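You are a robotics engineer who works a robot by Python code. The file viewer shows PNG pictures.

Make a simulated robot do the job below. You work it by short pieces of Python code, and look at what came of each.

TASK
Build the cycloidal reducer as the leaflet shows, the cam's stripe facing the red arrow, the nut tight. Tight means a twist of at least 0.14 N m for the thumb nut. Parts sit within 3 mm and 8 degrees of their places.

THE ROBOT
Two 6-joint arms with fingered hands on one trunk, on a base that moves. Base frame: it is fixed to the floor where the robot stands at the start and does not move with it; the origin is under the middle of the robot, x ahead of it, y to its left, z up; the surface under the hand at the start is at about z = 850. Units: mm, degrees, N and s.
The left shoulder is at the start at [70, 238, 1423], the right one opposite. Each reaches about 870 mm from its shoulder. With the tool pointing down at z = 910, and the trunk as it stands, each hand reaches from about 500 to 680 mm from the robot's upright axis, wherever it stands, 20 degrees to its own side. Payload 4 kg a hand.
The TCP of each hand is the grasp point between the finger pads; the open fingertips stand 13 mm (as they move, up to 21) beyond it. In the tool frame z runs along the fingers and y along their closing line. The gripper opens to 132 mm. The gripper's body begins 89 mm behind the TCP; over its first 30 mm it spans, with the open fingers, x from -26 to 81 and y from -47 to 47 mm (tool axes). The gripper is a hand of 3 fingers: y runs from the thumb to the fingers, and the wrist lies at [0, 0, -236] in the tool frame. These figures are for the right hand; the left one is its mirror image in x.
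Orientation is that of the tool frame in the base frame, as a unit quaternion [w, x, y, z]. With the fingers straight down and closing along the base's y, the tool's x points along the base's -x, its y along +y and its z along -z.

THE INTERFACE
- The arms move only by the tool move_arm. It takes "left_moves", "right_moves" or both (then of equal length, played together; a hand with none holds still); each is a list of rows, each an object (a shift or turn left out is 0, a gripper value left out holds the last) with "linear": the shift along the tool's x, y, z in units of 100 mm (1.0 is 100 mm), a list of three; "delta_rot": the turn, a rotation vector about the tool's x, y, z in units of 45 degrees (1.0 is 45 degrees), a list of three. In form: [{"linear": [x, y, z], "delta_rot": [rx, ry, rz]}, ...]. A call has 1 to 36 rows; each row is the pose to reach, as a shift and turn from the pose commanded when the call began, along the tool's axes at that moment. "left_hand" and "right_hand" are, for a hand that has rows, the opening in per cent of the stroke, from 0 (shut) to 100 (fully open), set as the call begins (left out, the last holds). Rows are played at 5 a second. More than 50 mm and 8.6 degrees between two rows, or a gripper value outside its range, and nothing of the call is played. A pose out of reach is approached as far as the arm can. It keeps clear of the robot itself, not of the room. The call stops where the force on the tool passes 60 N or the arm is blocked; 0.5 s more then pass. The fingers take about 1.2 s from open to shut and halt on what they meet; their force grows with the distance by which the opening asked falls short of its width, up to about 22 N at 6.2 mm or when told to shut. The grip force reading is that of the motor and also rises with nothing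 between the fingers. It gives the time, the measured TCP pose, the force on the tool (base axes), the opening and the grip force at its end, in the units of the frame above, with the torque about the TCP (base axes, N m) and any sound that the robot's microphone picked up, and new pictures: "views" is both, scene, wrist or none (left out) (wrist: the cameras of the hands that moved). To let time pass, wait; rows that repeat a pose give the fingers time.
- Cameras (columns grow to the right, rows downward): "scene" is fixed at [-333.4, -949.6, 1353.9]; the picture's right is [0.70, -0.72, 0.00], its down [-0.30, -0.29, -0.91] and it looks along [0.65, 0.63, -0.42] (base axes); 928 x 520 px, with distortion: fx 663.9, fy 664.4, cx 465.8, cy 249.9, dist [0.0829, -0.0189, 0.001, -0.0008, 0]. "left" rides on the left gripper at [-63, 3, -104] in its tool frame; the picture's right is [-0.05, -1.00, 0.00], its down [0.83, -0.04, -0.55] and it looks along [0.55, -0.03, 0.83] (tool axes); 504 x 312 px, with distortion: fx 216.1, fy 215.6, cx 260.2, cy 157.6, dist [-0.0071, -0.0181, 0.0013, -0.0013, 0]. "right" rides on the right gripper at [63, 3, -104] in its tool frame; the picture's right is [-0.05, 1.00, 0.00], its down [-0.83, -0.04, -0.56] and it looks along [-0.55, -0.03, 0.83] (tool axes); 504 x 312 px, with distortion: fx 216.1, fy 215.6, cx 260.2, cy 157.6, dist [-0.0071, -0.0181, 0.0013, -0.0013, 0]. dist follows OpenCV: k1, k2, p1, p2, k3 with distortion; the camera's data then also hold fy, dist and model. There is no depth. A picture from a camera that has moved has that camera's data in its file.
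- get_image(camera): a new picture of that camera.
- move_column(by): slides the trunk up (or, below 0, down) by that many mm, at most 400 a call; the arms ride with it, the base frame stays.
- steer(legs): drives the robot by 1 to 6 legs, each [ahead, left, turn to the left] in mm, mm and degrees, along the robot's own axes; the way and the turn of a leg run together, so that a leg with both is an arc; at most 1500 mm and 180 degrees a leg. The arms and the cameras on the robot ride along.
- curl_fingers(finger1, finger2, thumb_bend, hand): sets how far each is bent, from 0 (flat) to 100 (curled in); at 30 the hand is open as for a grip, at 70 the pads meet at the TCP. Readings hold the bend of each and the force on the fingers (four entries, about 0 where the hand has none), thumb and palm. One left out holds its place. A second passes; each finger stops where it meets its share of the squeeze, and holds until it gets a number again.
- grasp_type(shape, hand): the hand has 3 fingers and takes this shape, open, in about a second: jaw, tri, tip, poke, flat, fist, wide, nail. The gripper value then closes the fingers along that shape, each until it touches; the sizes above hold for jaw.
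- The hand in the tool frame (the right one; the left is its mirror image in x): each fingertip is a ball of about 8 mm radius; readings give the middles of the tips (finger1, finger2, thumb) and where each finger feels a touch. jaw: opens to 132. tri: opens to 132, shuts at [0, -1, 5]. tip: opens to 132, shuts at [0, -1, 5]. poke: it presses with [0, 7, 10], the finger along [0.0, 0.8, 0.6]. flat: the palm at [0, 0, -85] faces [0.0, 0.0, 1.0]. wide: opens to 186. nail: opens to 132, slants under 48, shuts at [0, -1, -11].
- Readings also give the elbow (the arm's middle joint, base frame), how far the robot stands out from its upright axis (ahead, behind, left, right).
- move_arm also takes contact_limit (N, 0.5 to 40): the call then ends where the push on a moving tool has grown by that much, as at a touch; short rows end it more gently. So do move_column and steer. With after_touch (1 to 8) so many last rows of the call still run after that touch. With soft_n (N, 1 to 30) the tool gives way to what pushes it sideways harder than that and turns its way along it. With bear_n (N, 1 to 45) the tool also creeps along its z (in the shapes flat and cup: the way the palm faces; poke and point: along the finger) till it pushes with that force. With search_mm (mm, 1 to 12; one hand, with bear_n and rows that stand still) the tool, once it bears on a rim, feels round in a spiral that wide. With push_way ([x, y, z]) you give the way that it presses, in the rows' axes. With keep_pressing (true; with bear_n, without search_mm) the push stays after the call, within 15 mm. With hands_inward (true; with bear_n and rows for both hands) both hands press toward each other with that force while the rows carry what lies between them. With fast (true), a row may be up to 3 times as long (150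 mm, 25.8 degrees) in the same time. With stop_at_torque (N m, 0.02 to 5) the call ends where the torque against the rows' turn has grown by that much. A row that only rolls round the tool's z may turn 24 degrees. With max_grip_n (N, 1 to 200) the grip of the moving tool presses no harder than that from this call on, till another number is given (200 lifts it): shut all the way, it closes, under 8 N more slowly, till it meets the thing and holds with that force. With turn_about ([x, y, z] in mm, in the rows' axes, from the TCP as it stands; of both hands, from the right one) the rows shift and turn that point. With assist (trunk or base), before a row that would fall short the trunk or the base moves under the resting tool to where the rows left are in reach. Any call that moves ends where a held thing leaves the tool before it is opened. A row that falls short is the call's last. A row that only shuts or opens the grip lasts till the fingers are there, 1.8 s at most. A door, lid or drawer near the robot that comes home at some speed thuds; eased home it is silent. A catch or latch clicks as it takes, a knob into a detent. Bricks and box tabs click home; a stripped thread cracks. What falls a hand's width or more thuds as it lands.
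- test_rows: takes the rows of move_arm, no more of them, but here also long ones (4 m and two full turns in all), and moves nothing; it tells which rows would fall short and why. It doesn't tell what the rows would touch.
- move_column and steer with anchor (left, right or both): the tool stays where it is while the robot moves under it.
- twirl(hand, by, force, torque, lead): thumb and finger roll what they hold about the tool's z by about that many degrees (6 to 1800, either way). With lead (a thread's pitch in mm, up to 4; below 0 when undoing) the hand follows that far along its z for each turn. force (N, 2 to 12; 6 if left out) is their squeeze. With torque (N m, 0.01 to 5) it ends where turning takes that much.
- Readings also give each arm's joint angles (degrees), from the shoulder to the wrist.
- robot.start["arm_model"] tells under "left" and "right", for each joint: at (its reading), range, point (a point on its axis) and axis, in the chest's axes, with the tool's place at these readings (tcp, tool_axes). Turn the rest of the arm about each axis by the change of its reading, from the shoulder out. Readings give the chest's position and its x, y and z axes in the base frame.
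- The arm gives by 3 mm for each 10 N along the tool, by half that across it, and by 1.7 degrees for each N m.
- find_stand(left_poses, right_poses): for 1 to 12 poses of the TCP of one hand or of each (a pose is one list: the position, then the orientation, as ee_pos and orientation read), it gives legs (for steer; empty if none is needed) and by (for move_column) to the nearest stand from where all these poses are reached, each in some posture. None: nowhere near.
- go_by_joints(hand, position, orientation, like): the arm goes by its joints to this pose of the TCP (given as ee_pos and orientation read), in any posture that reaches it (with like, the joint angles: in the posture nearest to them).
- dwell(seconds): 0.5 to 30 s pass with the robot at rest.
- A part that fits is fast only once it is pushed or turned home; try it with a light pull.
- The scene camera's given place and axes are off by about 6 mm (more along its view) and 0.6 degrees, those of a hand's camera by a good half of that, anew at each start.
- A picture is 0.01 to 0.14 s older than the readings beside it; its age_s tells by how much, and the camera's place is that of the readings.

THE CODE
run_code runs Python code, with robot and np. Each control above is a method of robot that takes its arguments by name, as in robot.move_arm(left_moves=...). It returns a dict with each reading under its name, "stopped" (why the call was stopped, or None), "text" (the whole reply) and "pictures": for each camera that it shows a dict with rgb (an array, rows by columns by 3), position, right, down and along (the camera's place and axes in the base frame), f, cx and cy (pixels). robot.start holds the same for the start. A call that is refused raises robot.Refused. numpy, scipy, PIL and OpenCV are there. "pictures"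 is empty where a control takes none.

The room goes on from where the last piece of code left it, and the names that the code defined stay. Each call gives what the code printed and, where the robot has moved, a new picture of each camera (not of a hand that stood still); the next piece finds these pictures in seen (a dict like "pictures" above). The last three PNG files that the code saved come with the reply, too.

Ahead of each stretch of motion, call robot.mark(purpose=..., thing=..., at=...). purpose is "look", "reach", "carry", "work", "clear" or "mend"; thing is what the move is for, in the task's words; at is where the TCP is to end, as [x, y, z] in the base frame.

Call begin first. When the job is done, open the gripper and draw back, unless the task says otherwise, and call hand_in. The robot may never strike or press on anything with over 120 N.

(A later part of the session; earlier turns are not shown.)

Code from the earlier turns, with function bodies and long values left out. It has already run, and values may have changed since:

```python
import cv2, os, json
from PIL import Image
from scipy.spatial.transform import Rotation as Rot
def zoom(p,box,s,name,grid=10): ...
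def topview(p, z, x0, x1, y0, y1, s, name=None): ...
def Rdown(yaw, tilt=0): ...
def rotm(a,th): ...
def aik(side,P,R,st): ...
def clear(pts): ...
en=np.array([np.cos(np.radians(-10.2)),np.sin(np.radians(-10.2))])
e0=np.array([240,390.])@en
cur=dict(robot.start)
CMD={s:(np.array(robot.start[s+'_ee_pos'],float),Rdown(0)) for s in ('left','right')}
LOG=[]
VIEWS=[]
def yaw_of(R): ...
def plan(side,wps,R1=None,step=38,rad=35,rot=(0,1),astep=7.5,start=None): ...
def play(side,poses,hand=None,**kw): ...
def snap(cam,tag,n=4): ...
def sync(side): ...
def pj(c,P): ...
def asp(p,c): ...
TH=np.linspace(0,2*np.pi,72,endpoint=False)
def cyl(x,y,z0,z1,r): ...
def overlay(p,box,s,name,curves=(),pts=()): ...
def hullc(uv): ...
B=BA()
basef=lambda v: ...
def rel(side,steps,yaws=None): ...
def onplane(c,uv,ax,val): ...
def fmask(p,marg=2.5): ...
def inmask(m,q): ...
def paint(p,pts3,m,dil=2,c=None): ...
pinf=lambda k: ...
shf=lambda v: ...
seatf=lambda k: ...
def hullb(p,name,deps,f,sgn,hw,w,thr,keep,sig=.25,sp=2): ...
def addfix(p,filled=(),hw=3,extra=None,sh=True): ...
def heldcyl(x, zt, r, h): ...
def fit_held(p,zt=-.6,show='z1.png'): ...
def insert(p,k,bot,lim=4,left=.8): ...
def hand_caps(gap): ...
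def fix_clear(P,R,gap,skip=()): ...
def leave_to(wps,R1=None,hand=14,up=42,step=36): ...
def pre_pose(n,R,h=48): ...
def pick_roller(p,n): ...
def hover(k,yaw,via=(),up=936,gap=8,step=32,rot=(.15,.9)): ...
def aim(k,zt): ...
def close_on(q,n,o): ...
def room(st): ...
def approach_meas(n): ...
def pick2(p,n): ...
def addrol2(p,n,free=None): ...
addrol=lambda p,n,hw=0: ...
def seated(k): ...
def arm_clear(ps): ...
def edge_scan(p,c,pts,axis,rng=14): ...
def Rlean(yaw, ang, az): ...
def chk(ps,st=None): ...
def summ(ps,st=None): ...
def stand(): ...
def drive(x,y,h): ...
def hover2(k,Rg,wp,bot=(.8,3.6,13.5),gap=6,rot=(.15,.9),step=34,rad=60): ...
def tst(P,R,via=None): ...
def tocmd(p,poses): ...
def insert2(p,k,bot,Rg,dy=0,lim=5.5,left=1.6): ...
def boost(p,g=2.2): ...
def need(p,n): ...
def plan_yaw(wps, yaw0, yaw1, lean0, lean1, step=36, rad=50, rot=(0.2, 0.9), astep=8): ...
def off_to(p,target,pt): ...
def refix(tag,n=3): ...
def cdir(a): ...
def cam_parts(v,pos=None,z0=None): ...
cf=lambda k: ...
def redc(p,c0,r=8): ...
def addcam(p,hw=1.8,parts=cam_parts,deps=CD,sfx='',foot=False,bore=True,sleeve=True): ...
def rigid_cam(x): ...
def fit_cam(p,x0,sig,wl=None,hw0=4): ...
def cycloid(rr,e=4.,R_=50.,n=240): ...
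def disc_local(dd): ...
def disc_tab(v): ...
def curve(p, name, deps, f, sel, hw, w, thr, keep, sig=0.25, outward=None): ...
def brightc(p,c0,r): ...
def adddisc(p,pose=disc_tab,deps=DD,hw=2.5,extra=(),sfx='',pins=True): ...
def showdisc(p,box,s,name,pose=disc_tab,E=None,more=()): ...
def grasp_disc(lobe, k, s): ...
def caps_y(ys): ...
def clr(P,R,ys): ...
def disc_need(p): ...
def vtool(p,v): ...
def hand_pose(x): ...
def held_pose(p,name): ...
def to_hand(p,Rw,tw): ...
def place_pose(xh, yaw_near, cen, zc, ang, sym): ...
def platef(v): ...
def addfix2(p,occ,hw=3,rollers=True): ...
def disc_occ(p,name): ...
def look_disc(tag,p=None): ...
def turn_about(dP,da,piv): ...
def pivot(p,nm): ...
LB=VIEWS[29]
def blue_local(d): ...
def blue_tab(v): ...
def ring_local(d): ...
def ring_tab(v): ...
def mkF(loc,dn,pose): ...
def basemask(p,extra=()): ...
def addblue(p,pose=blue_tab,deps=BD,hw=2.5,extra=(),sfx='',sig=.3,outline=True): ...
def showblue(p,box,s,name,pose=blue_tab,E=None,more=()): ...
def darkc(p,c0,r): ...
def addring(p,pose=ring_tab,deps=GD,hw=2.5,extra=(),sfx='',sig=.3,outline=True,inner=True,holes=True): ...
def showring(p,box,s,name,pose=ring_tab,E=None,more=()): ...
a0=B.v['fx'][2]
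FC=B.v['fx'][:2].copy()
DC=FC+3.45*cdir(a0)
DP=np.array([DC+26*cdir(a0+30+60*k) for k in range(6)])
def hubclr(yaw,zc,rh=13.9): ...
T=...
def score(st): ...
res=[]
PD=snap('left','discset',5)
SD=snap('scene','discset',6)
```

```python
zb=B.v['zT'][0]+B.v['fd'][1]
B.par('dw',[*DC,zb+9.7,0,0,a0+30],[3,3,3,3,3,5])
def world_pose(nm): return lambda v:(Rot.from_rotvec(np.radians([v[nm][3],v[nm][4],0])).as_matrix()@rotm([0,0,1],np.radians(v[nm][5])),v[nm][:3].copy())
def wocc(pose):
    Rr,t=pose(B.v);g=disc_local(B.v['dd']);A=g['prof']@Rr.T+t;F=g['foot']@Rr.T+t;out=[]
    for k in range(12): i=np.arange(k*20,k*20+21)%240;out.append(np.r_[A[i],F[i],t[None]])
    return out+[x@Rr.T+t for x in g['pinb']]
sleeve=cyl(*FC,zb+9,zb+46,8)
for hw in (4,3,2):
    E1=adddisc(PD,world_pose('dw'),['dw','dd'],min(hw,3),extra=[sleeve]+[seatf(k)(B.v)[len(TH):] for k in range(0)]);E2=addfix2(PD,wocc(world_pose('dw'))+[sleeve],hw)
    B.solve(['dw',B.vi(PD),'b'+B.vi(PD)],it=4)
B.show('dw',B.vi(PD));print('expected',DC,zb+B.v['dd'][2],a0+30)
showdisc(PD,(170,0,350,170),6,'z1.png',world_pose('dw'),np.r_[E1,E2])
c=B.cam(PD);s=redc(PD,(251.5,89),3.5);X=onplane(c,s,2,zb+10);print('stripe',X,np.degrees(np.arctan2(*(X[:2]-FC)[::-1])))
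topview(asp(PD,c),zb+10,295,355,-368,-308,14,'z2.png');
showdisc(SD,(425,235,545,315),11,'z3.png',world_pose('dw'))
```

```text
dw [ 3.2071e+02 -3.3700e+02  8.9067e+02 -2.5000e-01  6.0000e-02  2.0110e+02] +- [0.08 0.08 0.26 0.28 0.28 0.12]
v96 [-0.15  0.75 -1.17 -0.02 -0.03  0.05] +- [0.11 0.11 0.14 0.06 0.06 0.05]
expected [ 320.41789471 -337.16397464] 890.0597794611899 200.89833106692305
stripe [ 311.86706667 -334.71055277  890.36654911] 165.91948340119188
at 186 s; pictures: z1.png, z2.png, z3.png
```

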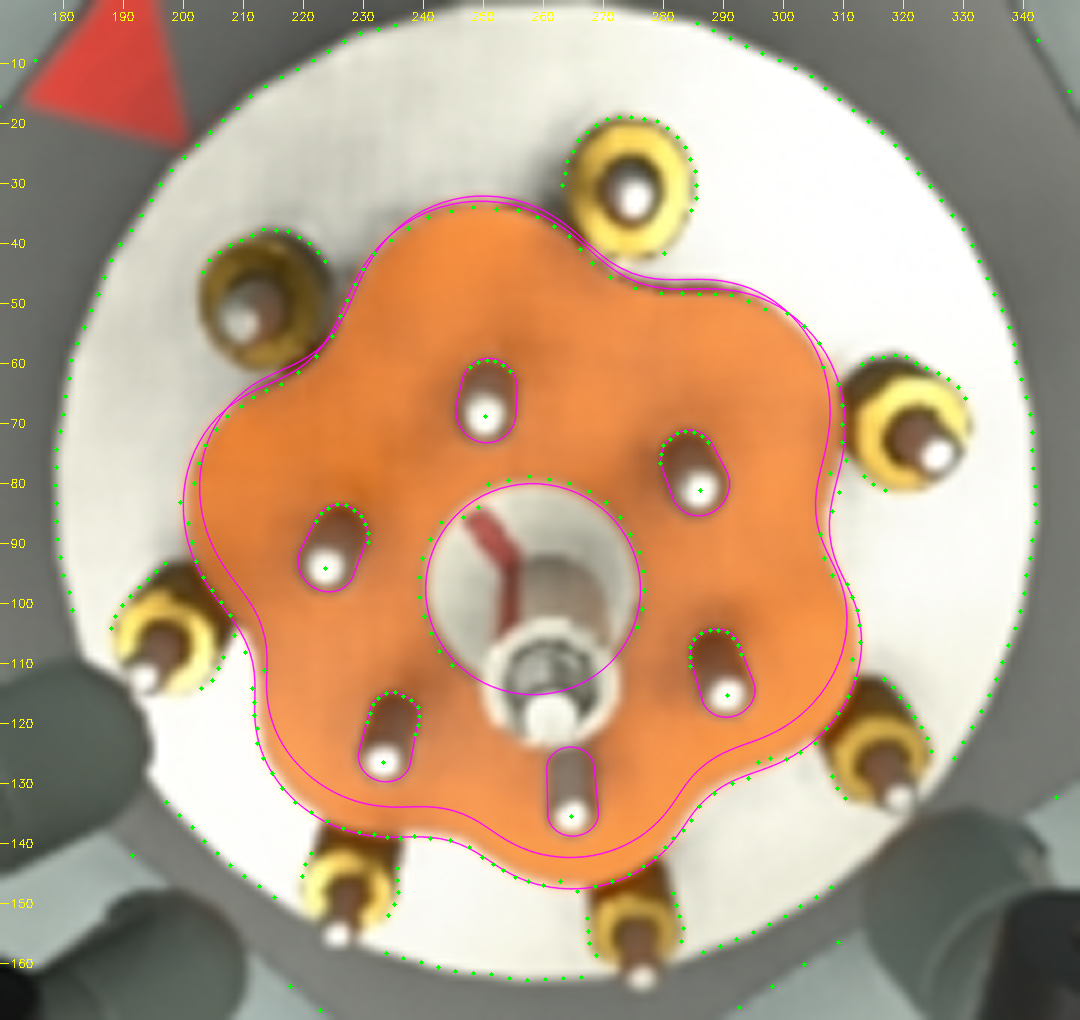

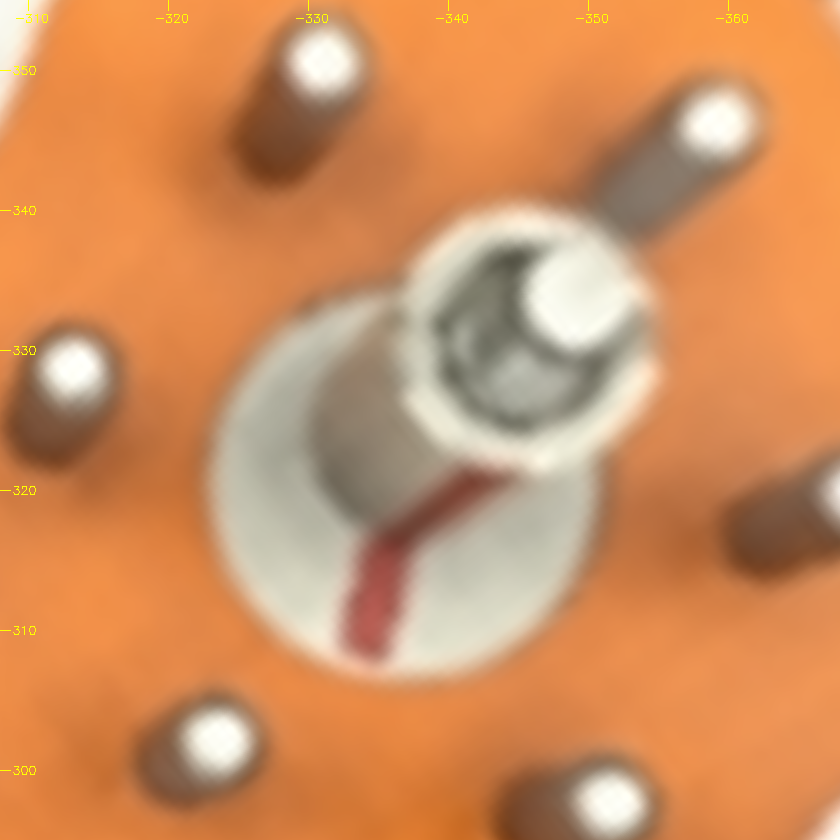

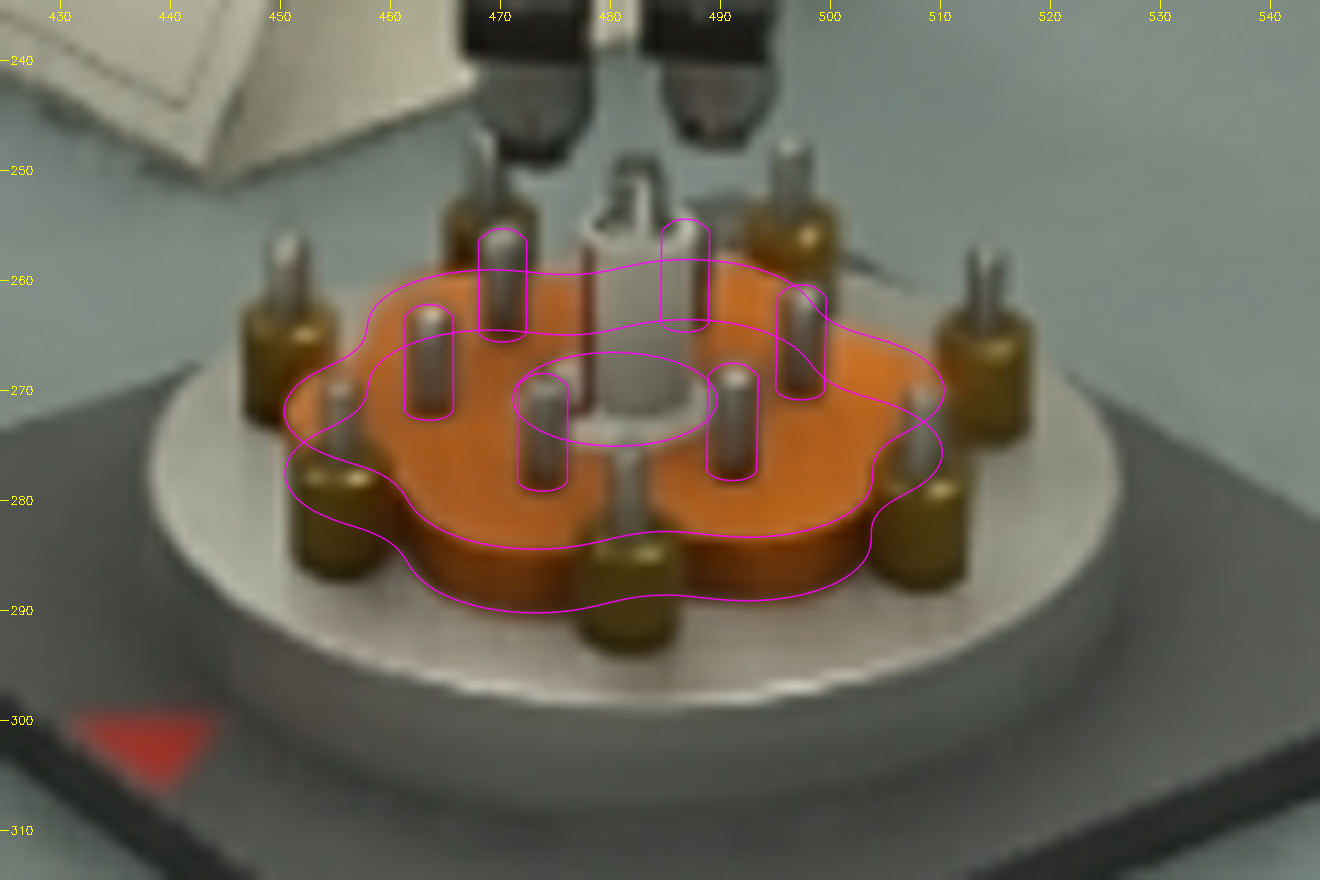

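```python
from scipy.ndimage import map_coordinates
def stripe(p,z,c=None,verbose=True):
    c=c or B.cam(p);u=cdir(a0);w=cdir(a0+90);ts=np.arange(-5,5.01,.1);out=[]
    f=p['f32']
    for r in np.arange(9,15.1,.5):
        X=np.c_[FC+r*u+ts[:,None]*w,np.full(len(ts),z)];uv=pj(c,X)
        g=np.array([map_coordinates(f[...,k],[uv[:,1],uv[:,0]],order=3) for k in range(3)])
        y=g[1];bg=np.interp(ts,[ts[3],ts[-4]],[y[:8].mean(),y[-8:].mean()]);wv=np.maximum(1-y/bg-.15,0);out.append((r,(wv*ts).sum()/wv.sum()))
    out=np.array(out);k,b=np.polyfit(out[:,0],out[:,1],1)
    if verbose: print(p['tag'],'line dir',round(np.degrees(np.arctan(k)),1),'offset at r=12',round(k*12+b,2),'=> deg',round(np.degrees((k*12+b)/12),1),out[:,1].round(2))
    return out
for z in (zb+9,zb+10,zb+11): stripe(PD,z)
for z in (zb+9,zb+10): stripe(VIEWS[84],z)
# arrow tip and the shaft's top in this picture
c=B.cam(PD);print(onplane(c,(200.7,24.5),2,B.v['zT'][0]+10))
print('shaft top',onplane(c,brightc(PD,(261.5,119),3.2),2,B.v['zT'][0]+B.v['fd'][3]))
topview(asp(VIEWS[84],B.cam(VIEWS[84])),zb+10,295,355,-368,-308,14,'z2.png');
```

```text
discset line dir -4.4 offset at r=12 -0.83 => deg -4.0 [-0.65 -0.67 -0.67 -0.66 -0.68 -0.76 -0.83 -0.87 -0.94 -1.01 -1.04 -1.03
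 -0.98]
discset line dir -4.5 offset at r=12 -1.03 => deg -4.9 [-0.84 -0.88 -0.88 -0.87 -0.88 -0.94 -1.02 -1.06 -1.12 -1.2  -1.24 -1.25
 -1.22]
discset line dir -4.6 offset at r=12 -1.23 => deg -5.9 [-1.01 -1.08 -1.09 -1.09 -1.08 -1.12 -1.21 -1.26 -1.3  -1.38 -1.44 -1.46
 -1.45]
camset line dir -0.5 offset at r=12 -0.12 => deg -0.6 [-0.34 -0.2  -0.05  0.05  0.06  0.02 -0.07 -0.16 -0.19 -0.19 -0.17 -0.17
 -0.17]
camset line dir -0.8 offset at r=12 -0.41 => deg -2.0 [-0.59 -0.45 -0.31 -0.24 -0.24 -0.3  -0.39 -0.46 -0.49 -0.47 -0.46 -0.46
 -0.46]
[ 254.26024529 -327.3218408   860.75586905]
shaft top [ 323.82392288 -337.59958077  925.85488528]
at 186 s; pictures: z2.png
```

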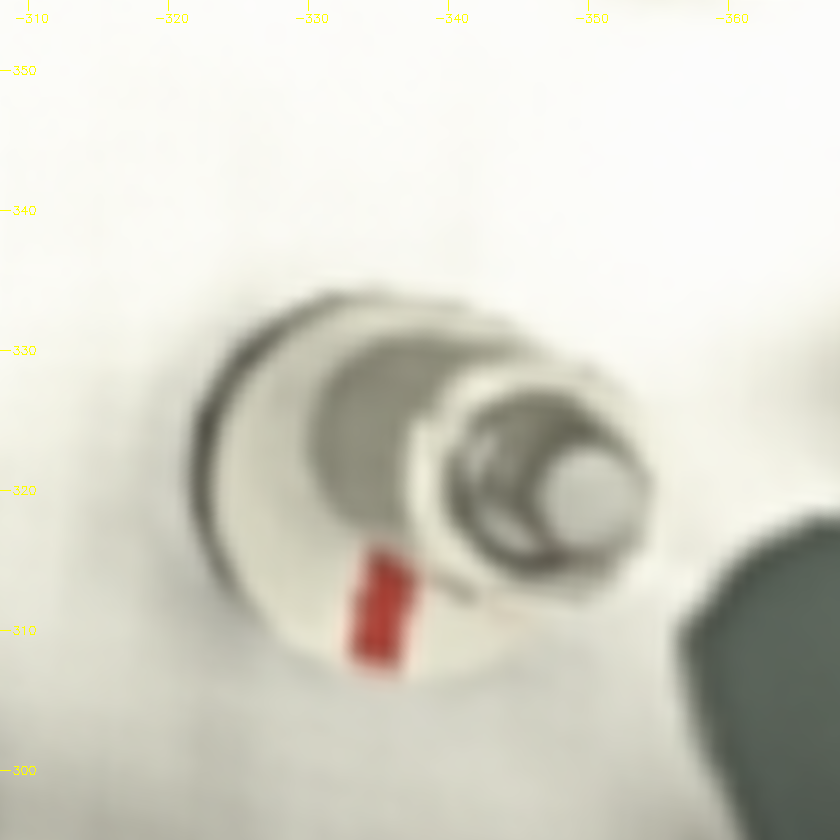

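```python
res=[]
for h in range(-98,-86,2):
  for x in range(-45,11,10):
    for y in range(-175,-100,10):
      st=np.array([x,y,h,1485.]);rm=room(st[:3])
      if min(rm)<45: continue
      s=score(st)
      if s is not None: res.append((round(min(s[1]*.8,s[2],s[3:].min()*.8),1),x,y,h,s.round().tolist(),np.round(rm).tolist()))
res.sort(reverse=True)
for r in res[:10]: print(r)
print(onplane(B.cam(LB),(487,155),2,0))
st=np.array(res[0][1:4]+(1485.,))
for P in T: print(P,chk([(np.array(P),Rdown(140))],st))
```

```text
(np.float64(10.0), -15, -135, -94, [141.0, 13.0, 10.0, 28.0, 17.0, 13.0, 14.0], [61.0, 228.0])
(np.float64(9.9), -5, -125, -96, [137.0, 13.0, 11.0, 29.0, 17.0, 12.0, 14.0], [50.0, 224.0])
(np.float64(9.7), -25, -145, -92, [145.0, 12.0, 10.0, 27.0, 16.0, 13.0, 14.0], [71.0, 232.0])
(np.float64(9.1), -35, -155, -90, [151.0, 12.0, 9.0, 25.0, 15.0, 14.0, 14.0], [82.0, 238.0])
(np.float64(8.9), -5, -135, -94, [136.0, 14.0, 9.0, 32.0, 19.0, 12.0, 14.0], [51.0, 226.0])
(np.float64(8.8), -5, -145, -94, [136.0, 12.0, 9.0, 30.0, 25.0, 11.0, 14.0], [49.0, 236.0])
(np.float64(8.5), -45, -165, -88, [157.0, 12.0, 8.0, 24.0, 14.0, 14.0, 14.0], [92.0, 246.0])
(np.float64(8.4), -5, -115, -98, [139.0, 11.0, 13.0, 25.0, 14.0, 13.0, 14.0], [50.0, 223.0])
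(np.float64(8.3), -15, -125, -96, [142.0, 10.0, 13.0, 23.0, 14.0, 13.0, 14.0], [60.0, 226.0])
(np.float64(8.2), -5, -125, -94, [136.0, 17.0, 9.0, 33.0, 10.0, 13.0, 14.0], [52.0, 216.0])
[-882.12148633  289.13080199    0.        ]
(383.5, -695, 873) [(346, 443, 310, 258, [35, 19, 31, 17, -68, -54])]
(383.5, -695, 960) [(298, 443, 310, 258, [26, 23, 60, 20, -88, -47])]
(323.8, -337.7, 900) [(178, 121, 427, 375, [-45, 34, 117, 25, -69, -20])]
(323.8, -337.7, 975) [(195, 144, 427, 375, [-53, 57, 131, 33, -67, 1])]
(211, -560, 863) [(296, 353, 502, 450, [0, 2, 83, 2, -83, -36])]
(211, -560, 960) [(291, 374, 502, 450, [-1, 3, 102, 3, -101, -35])]
(467, -495, 863) [(141, 236, 260, 208, [-11, 39, 77, 42, -68, -45])]
(467, -495, 950) [(169, 238, 260, 208, [-20, 55, 94, 53, -72, -32])]
at 186 s; pictures: none, as the robot has not moved
```

```python
robot.mark(purpose='reach',thing='blue output plate',at=[383.5,-695,874])
r=drive(-18,-140,-93.5)
print(cur['right_ee_pos'],cur['left_joint angles'])
```

```text
t=187.7 left pos [ 153.6 -549.3  962.7] cmd [ 324.8 -340.4  962. ] yaw 110.2 tilt [0.2 0.1] F [-0.1, 0.3, -0.9] T [0.02, 0.0, 0.01] gap 66.5 gf 0.1 ff [0.0, 0.0, 0.0, 0.0, 0.0, 0.0] stop None
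(-19.3, -144.3, np.float64(-93.05524732870609), 1485.2) [ 64. 234.] [ 156.8 -549.8  962. ] 109.84311619923338
[-322.5, -413.9, 1031.0] [-3.3, -9.0, 0.0, 104.6, -9.3, -101.2, -69.2]
at 188 s; pictures: scene, right, left
```

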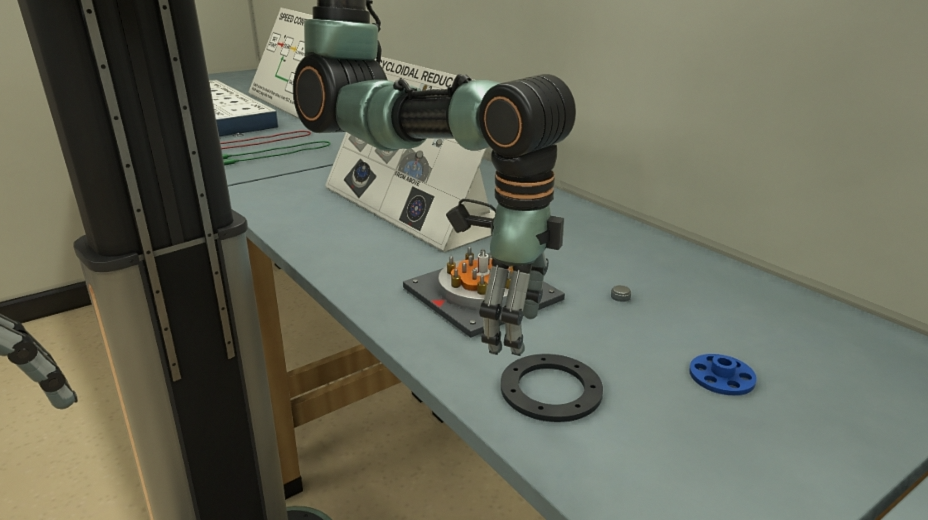

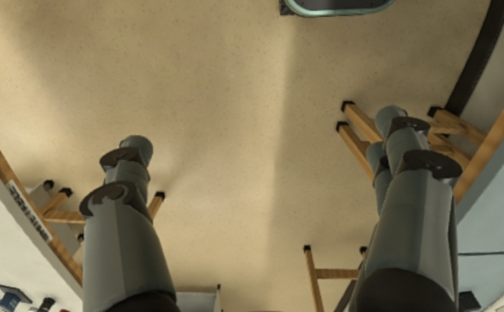

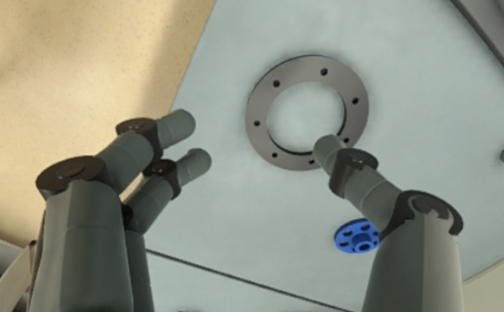

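```python
PG=snap('left','gamma',4)
for hw in (5,3,2):
    G=addring(PG,hw=hw);B.solve(['gp','gd',B.vi(PG)],it=3)
B.show('gp','gd',B.vi(PG))
sync('left')
yawB=128.;R=Rdown(yawB);hub_t=np.array([0,1.4,0])
Pb=np.r_[B.v['bp'][:2],900]-R@hub_t
ps=plan('left',[Pb+[-25,15,45],Pb],R,step=36,rad=45,rot=(.05,.8))
summ(ps)
play('left',ps,hand=37)
P1=snap('left','preblue',5)
for hw in (5,3,2):
    E=addblue(P1,hw=hw);B.solve(['bp','bd',B.vi(P1)],it=3)
B.show('bp','bd',B.vi(P1));print(off_to(P1,np.r_[B.v['bp'][:2],0],hub_t),cur['left_fingertips'],cur['left_shape'])
showblue(P1,(160,30,360,200),6,'z1.png',E=E)
```

```text
gp [ 211.24 -559.7    -1.84] +- [0.04 0.05 0.09]
gd [62.11 40.56  7.67 50.09  3.3 ] +- [0.06 0.04 0.07 0.07 0.6 ]
v98 [ 0.26 -0.77 -0.31 -0.02 -0.   -0.01] +- [0.16 0.17 0.27 0.07 0.07 0.07]
none [] min arm-leaflet,hand-leaflet,wrist-wall,hand-wall [276, 395, 309, 250] jmin [  -2   -7   45   -7 -101  -68] jmax [ 29  20 103  19 -77 -56]
t=190.8 left pos [ 387.5 -694.4  900.7] cmd [ 384.6 -694.   900. ] yaw 127.5 tilt [0.4 0.1] F [-0.4, -0.3, 1.1] T [-0.02, -0.02, 0.04] gap 48.4 gf 0.1 ff [0.0, 0.0, 0.0, 0.0, 0.1, 0.0] stop None
  | left joints allow a turn about the tool's z of: [100.0, -230.0]
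bp [ 383.45 -694.89  113.03] +- [0.05 0.03 0.06]
bd [38.55  6.38 26.02  7.26 13.75 20.96  8.37] +- [0.06 0.07 0.03 0.02 0.07 0.11 0.04]
v99 [ 0.46  0.47  0.16 -0.    0.03  0.03] +- [0.09 0.08 0.21 0.06 0.06 0.06]
[-3.77203868e+00  4.29260725e-01 -9.00495162e+02] [[-12.3, 31.4, 5.1], [11.5, 31.5, 4.5], [0.4, -33.8, 4.3]] jaw
at 191 s; pictures: scene, left, z1.png
```

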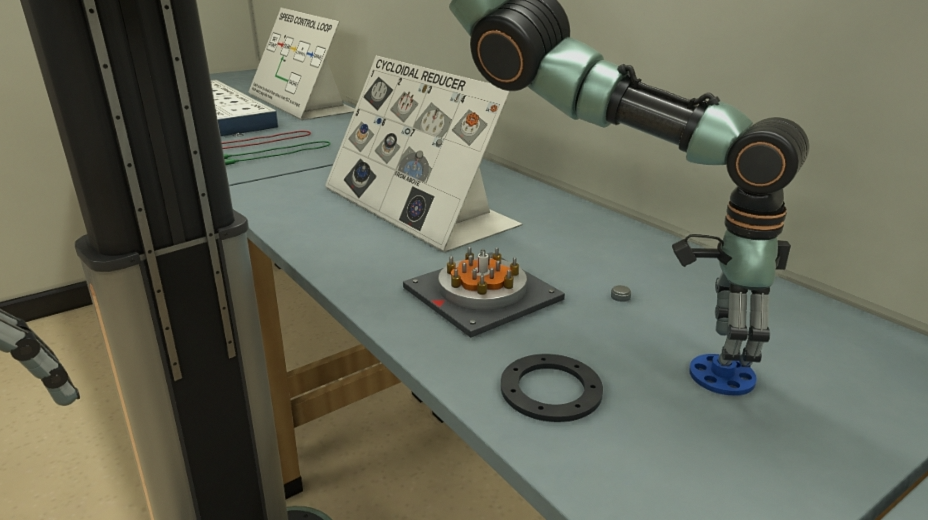

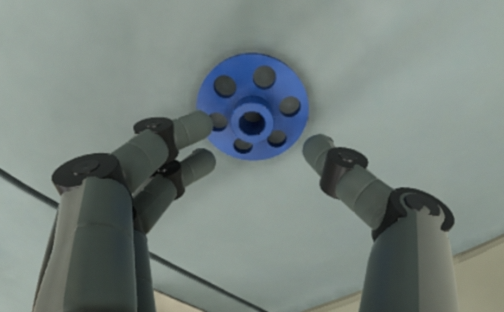

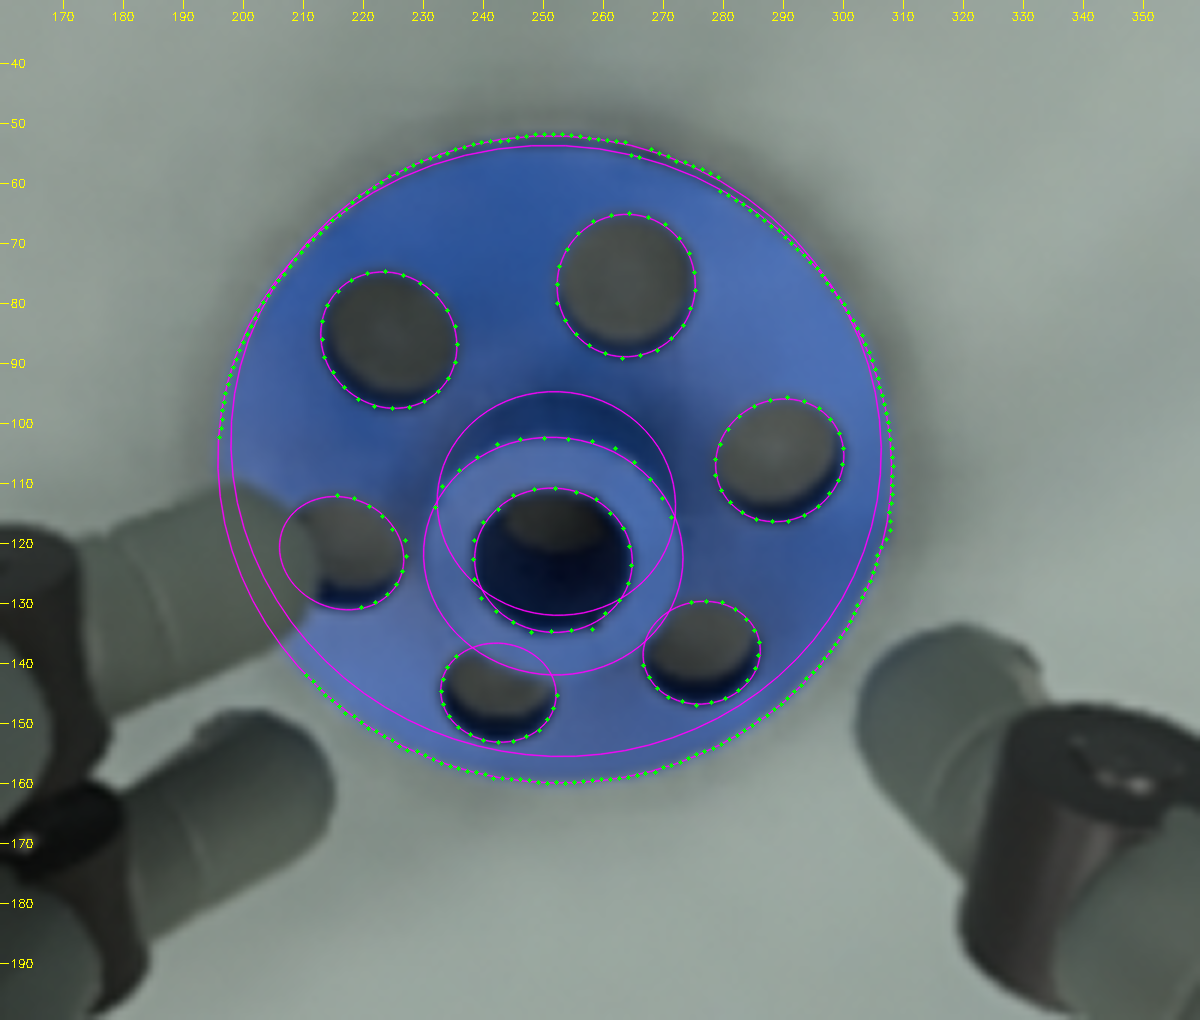

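```python
d=off_to(P1,np.r_[B.v['bp'][:2],0],hub_t)
P0=CMD['left'][0];tgt=np.r_[P0[:2]+d[:2]*.8,872.8]
ps=[(P0+(tgt-P0)*np.array([a,a,b]),Rdown(128.3)) for a,b in((.5,.2),(.9,.5),(1,.8),(1,.95),(1,1))]
play('left',ps)
P2=snap('left','atblue',5)
for hw in (3,2):
    E=addblue(P2,hw=hw);B.solve(['bp','bd',B.vi(P2)],it=3)
B.show('bp','bd',B.vi(P2));Pt,Rt=B.tool(P2);print(Pt,Rt.T@(np.r_[B.v['bp'][:2],B.v['zT']]-Pt))
showblue(P2,(160,50,360,220),6,'z1.png',E=E)
```

```text
t=192.0 left pos [ 384.  -694.7  873.1] cmd [ 381.6 -693.7  872.8] yaw 128.2 tilt [0.5 0.3] F [-0.2, 0.0, -0.3] T [-0.01, 0.01, -0.01] gap 48.4 gf 0.1 ff [0.0, 0.0, 0.1, 0.0, 0.1, 0.1] stop None
  | left joints allow a turn about the tool's z of: [100.0, -230.0]
bp [ 383.45 -694.89  113.01] +- [0.03 0.02 0.05]
bd [38.53  6.39 26.01  7.28 13.8  20.93  8.36] +- [0.04 0.06 0.02 0.01 0.05 0.08 0.03]
v100 [ 0.63  0.62  0.29 -0.01  0.04  0.03] +- [0.05 0.05 0.12 0.06 0.06 0.05]
[ 385.16106527 -693.95081563  872.92278622] [-0.36284199  2.10240319 22.15032833]
at 192 s; pictures: scene, left, z1.png
```

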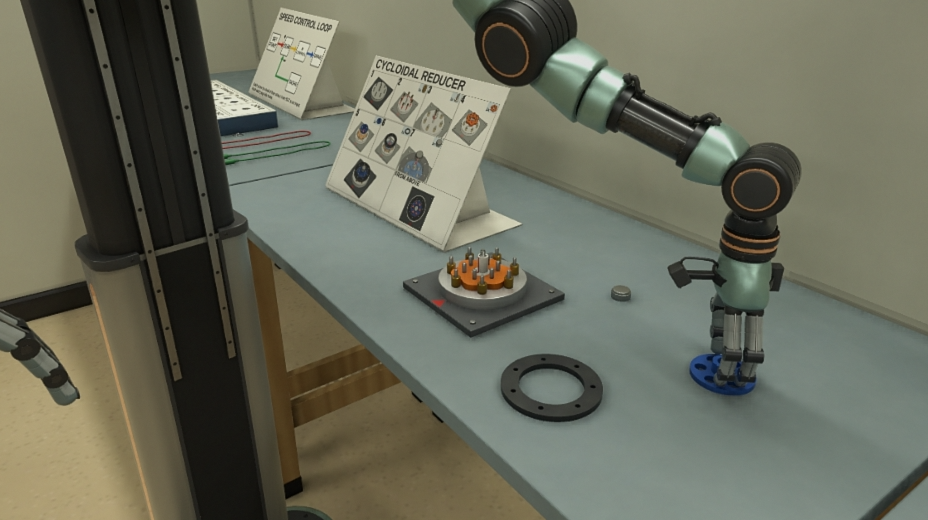

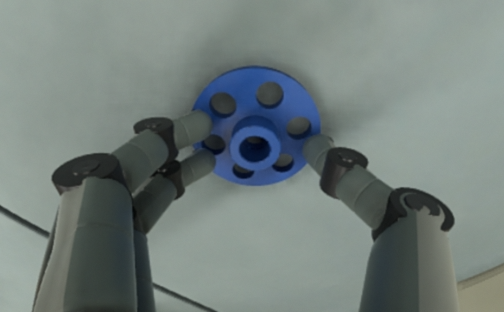

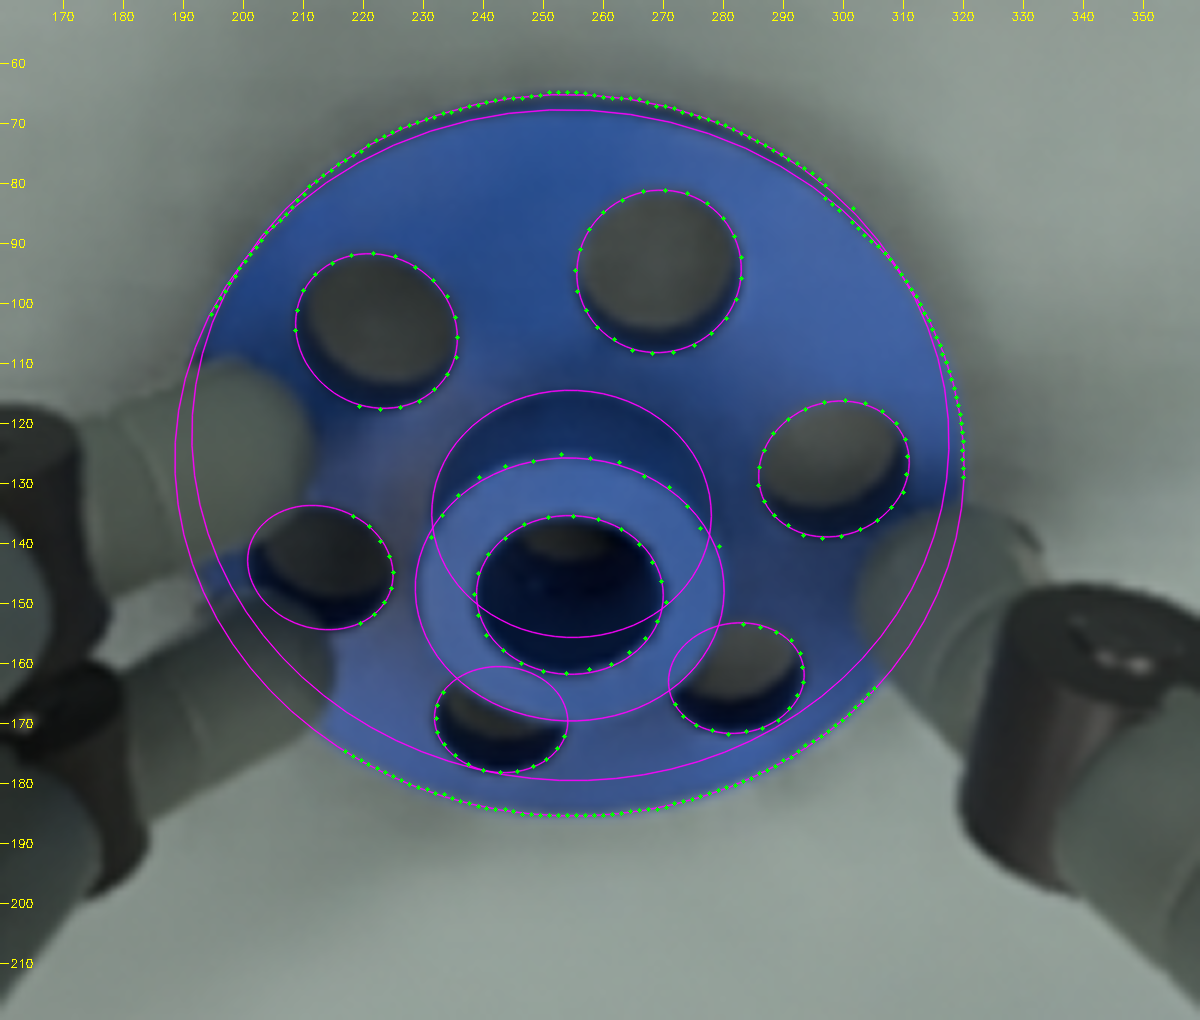

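```python
r=play('left',[CMD['left']]*5,hand=0,max_grip_n=9)
print(cur['left_fingertips'],cur.get('left_touch'))
P3=snap('left','gripblue',5)
def blue_held(p,nm,x0,sig=[2,2,2,3,3,5],hws=(4,2.5,2),extra=()):
    B.par(nm,x0,sig)
    for hw in hws:
        E=addblue(p,held_pose(p,nm),[nm,'bd'],hw,extra=extra);B.solve([nm],it=4)
    return E
E=blue_held(P3,'bh0',to_hand(P2,*blue_tab(B.v)))
print(to_hand(P2,*blue_tab(B.v)).round(2));B.show('bh0')
showblue(P3,(160,50,360,220),6,'z1.png',held_pose(P3,'bh0'),E=E)
```

```text
t=194.0 left pos [ 383.9 -694.7  873.3] cmd [ 381.6 -693.7  872.8] yaw 128.2 tilt [0.5 0.2] F [0.3, -0.2, 0.3] T [0.0, 0.03, 0.0] gap 21.8 gf 6.4 ff [3.3, 3.6, 0.1, 0.0, 6.5, 0.0] stop None
  | left joints allow a turn about the tool's z of: [100.0, -230.0]
[[-12.4, 16.7, 5.2], [12.1, 16.7, 5.7], [-0.1, -18.8, 3.9]] [[-7.2, 13.7, 4.8], [8.5, 12.2, 4.5], [0.0, -12.9, 3.7]]
[-3.6000e-01  2.1000e+00  2.2150e+01 -4.5000e-01 -1.1000e-01 -1.6478e+02]
bh0 [ 5.0000e-02  1.0600e+00  2.1930e+01  4.2000e-01  5.0000e-02 -1.6513e+02] +- [0.06 0.05 0.11 0.2  0.13 0.1 ]
at 194 s; pictures: scene, left, z1.png
```

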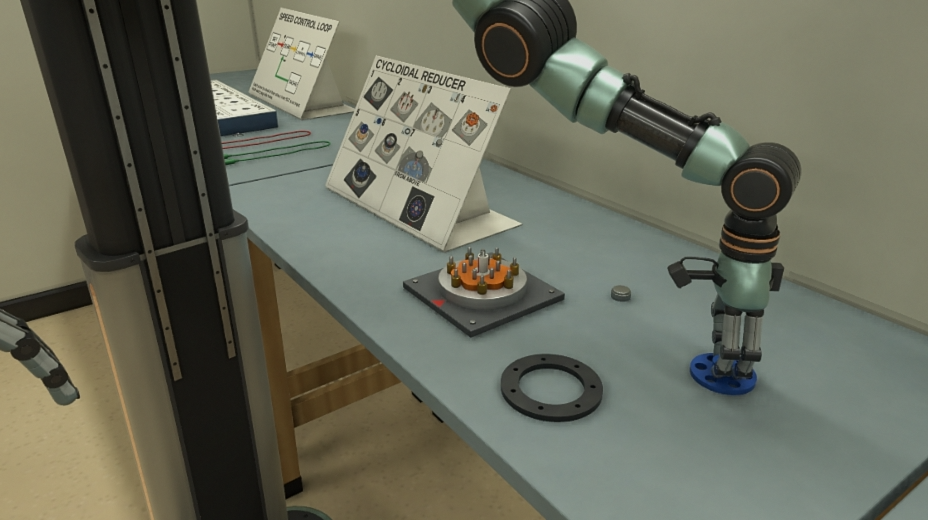

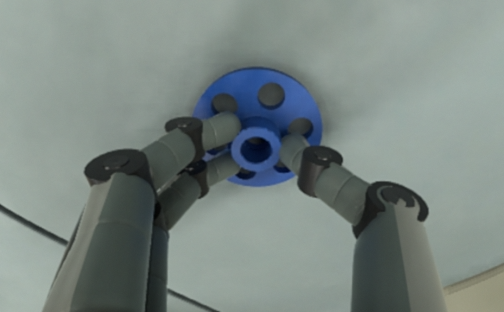

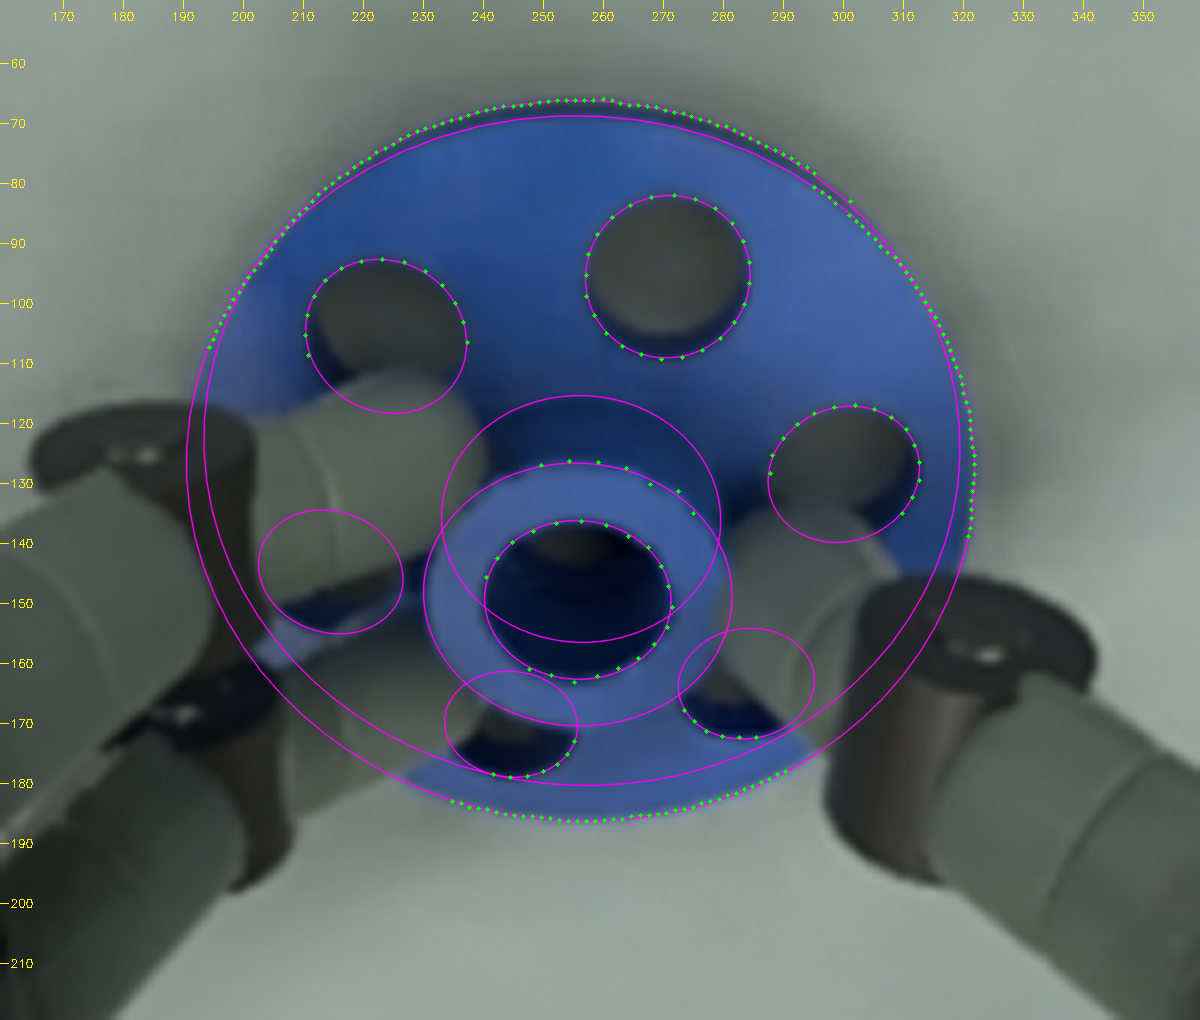

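```python
zb=B.v['zT'][0]+B.v['fd'][1];angD=B.v['dw'][5]
Ph,Rh_=place_pose(B.v['bh0']*[1,1,1,0,0,1],152,FC,932,angD-3,60);print(Ph,yaw_of(Rh_))
robot.mark(purpose='carry',thing='blue output plate',at=[323.8,-337.7,913])
P0=CMD['left'][0]
ps=plan('left',[P0+[0,0,45],np.r_[Ph[:2]+[12,-70],975],np.r_[Ph[:2],970],Ph],Rh_,step=34,rad=40,rot=(.12,.8))
summ(ps);print(len(ps))
play('left',ps)
print(cur['left_fingertips'])
P4=snap('left','hovblue',5);S4=snap('scene','hovblue',4)
Image.fromarray(cv2.resize(boost(P4)['rgb'],None,fx=3,fy=3,interpolation=cv2.INTER_CUBIC)).save('z1.png')
```

```text
[ 324.26090105 -336.73992559  953.93221096] 152.96275127237232
none [] min arm-leaflet,hand-leaflet,wrist-wall,hand-wall [165, 132, 312, 253] jmin [-52  19  41  17 -90 -64] jmax [ 30  53 129  38 -68   9]
14
t=197.3 left pos [ 326.4 -335.4  954.8] cmd [ 324.3 -336.7  953.9] yaw 152.8 tilt [0.2 0.2] F [-0.4, 1.2, -0.7] T [-0.03, 0.01, 0.04] gap 21.6 gf 6.4 ff [2.6, 3.6, 0.0, 0.1, 5.8, 0.1] stop None
  | left joints allow a turn about the tool's z of: [170.0, -160.0]
[[-12.4, 16.7, 5.2], [12.1, 16.7, 5.7], [-0.1, -20.3, 3.8]]
at 197 s; pictures: scene, left, z1.png
```

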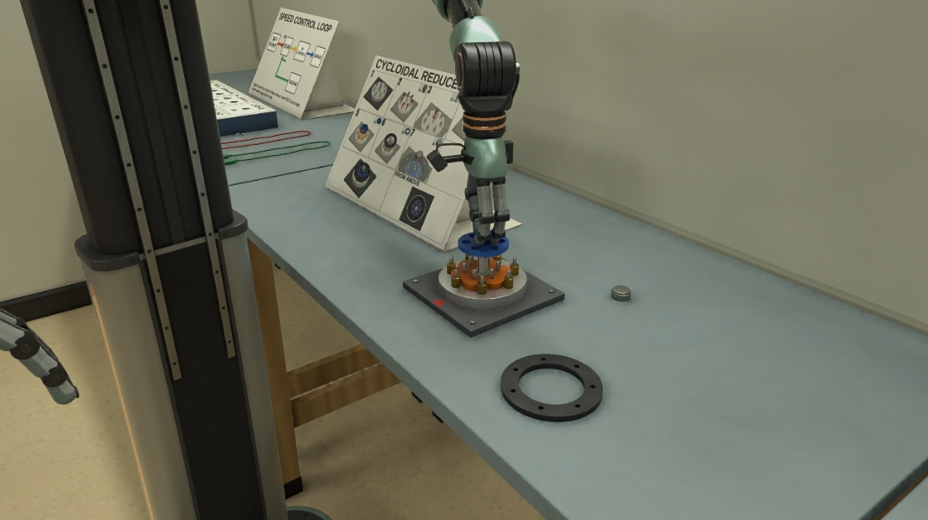

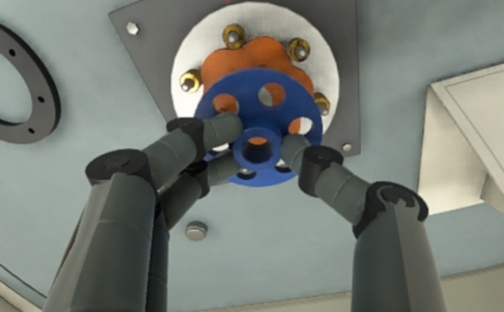

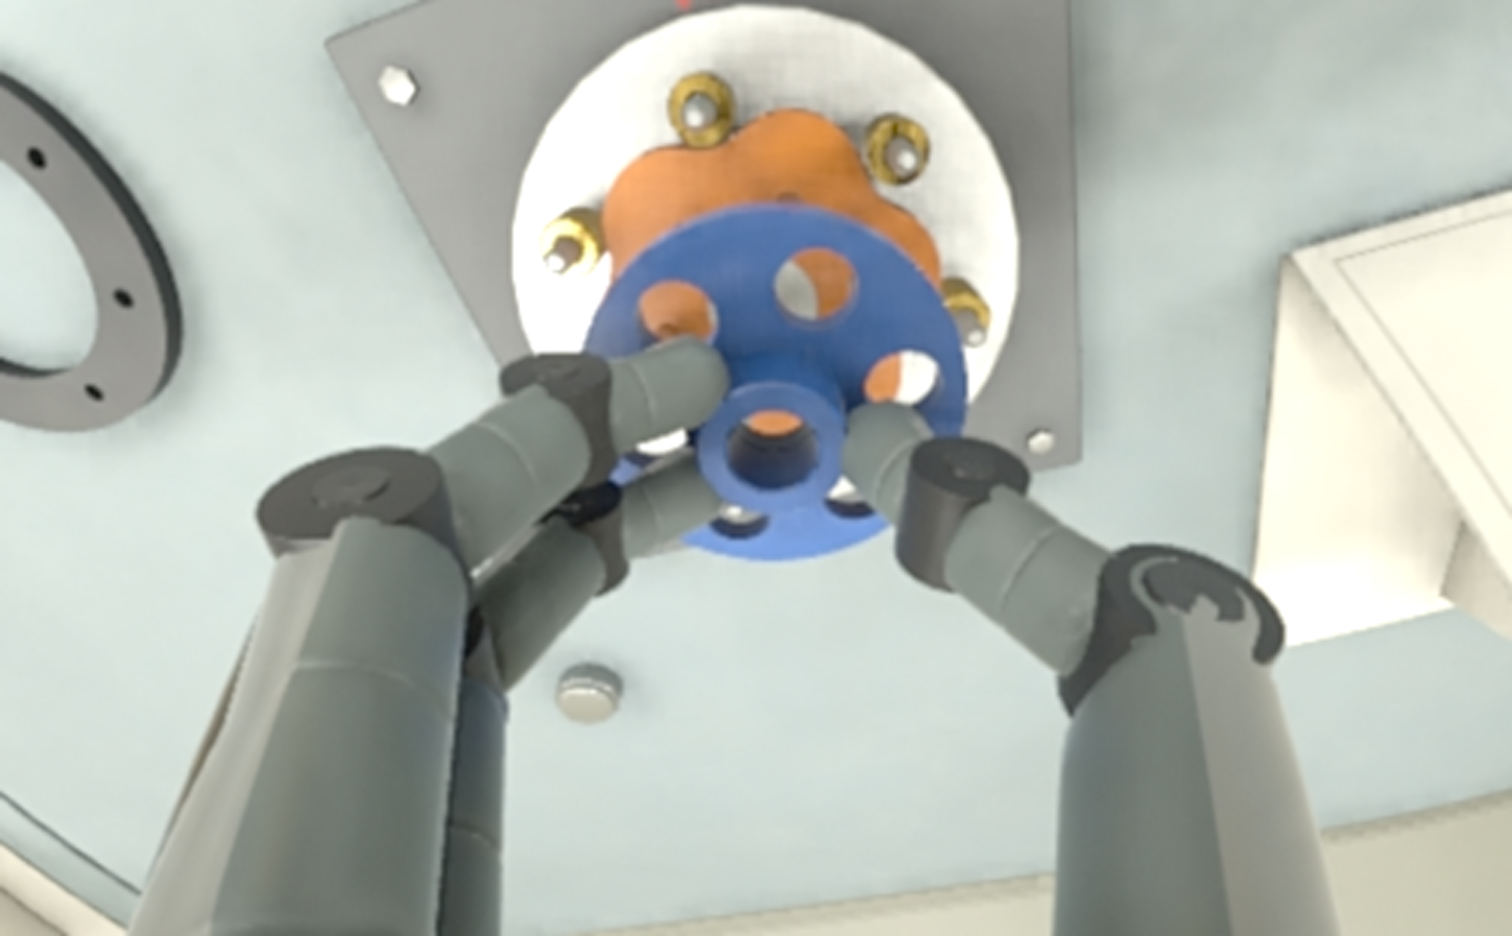

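```python
def addblue2(p,pose,deps,hw=2.5,extra=(),sig=.3,inner=True):
    c=B.cam(p);m=basemask(p,extra);F=mkF(blue_local,'bd',pose);v=B.v
    mh=paint(p,F('hub')(v),m,1,c);E=[]
    E.append(B.hull(p,'bout',deps,F('body'),hw,(-.7,-.1,.5),4,lambda q,n:~inmask(mh,q),sig=sig))
    dn=pj(c,F('hubfoot')(v).mean(0))-pj(c,F('hubtop')(v).mean(0));dn/=np.linalg.norm(dn)
    for k in range(6):
        E.append(curve(p,'bh%d'%k,deps,F('holes',k),slice(0,None,3),hw,(.7,.1,-.5),4,lambda q,n:~inmask(mh,q)&(n@dn>-.2),sig=sig))
    if inner: E.append(curve(p,'bbore',deps,F('bore'),slice(0,None,3),hw,(0,-.3,-.7),4,lambda q,n:~inmask(m,q),sig=sig))
    E.append(curve(p,'bhub',deps,F('hubtop'),slice(0,None,2),min(hw,2),(0,.3,.7),3,lambda q,n:~inmask(m,q)&(n@dn>.3),sig=sig*1.5))
    return np.concatenate(E)
def look_blue(tag,p=None,x0=None):
    p=p or snap('left',tag,5);nm='bh_'+tag;B.par(nm,B.v['bh0'].copy() if x0 is None else x0,[1.5,1.5,.4,1,1,2])
    F=mkF(blue_local,'bd',held_pose(p,nm))
    for hw in (5,3,2):
        E1=addblue2(p,held_pose(p,nm),[nm,'bd'],min(hw,2.5));occ=[F('body')(B.v),F('hub')(B.v)]
        E2=addfix2(p,occ+wocc(world_pose('dw')),hw)
        E3=adddisc(p,world_pose('dw'),['dw','dd'],min(hw,3),extra=occ,pins=False)
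        B.solve([nm,B.vi(p),'b'+B.vi(p)],it=4)
    Rr,t=held_pose(p,nm)(B.v);da=(B.v['dw'][5]-np.degrees(np.arctan2(Rr[1,0],Rr[0,0]))+30)%60-30;d=np.r_[B.v['fx'][:2],B.v['dw'][2]]-t
    print('in hand',B.v[nm].round(2),'dv',B.v[B.vi(p)].round(2),'| need',d.round(2),'dyaw',round(da,2),'tilt',np.degrees(Rr[:2,2]).round(2),'bottom z',t[2].round(1))
    c=B.cam(p);showblue(p,(100,0,400,220),4.6,'z1.png',held_pose(p,nm),np.r_[E1,E2,E3],more=[pj(c,basef(B.v))]+[hullc(pj(c,seatf(k)(B.v))) for k in range(7)]);return p,d,da
P4,d,da=look_blue('hov',P4)
c=B.cam(S4);F=mkF(blue_local,'bd',held_pose(P4,'bh_hov'))
overlay(S4,(425,215,545,305),10,'z2.png',[pj(c,F(k)(B.v)) for k in('rim','foot')])
```

```text
in hand [ 5.900e-01  6.100e-01  2.245e+01 -1.600e-01  1.250e+00 -1.654e+02] dv [-0.44  0.19 -1.1  -0.15 -0.    0.04] | need [ -2.16  -1.58 -40.66] dyaw 2.84 tilt [-1.18  0.71] bottom z 931.3
at 197 s; pictures: z1.png, z2.png
```

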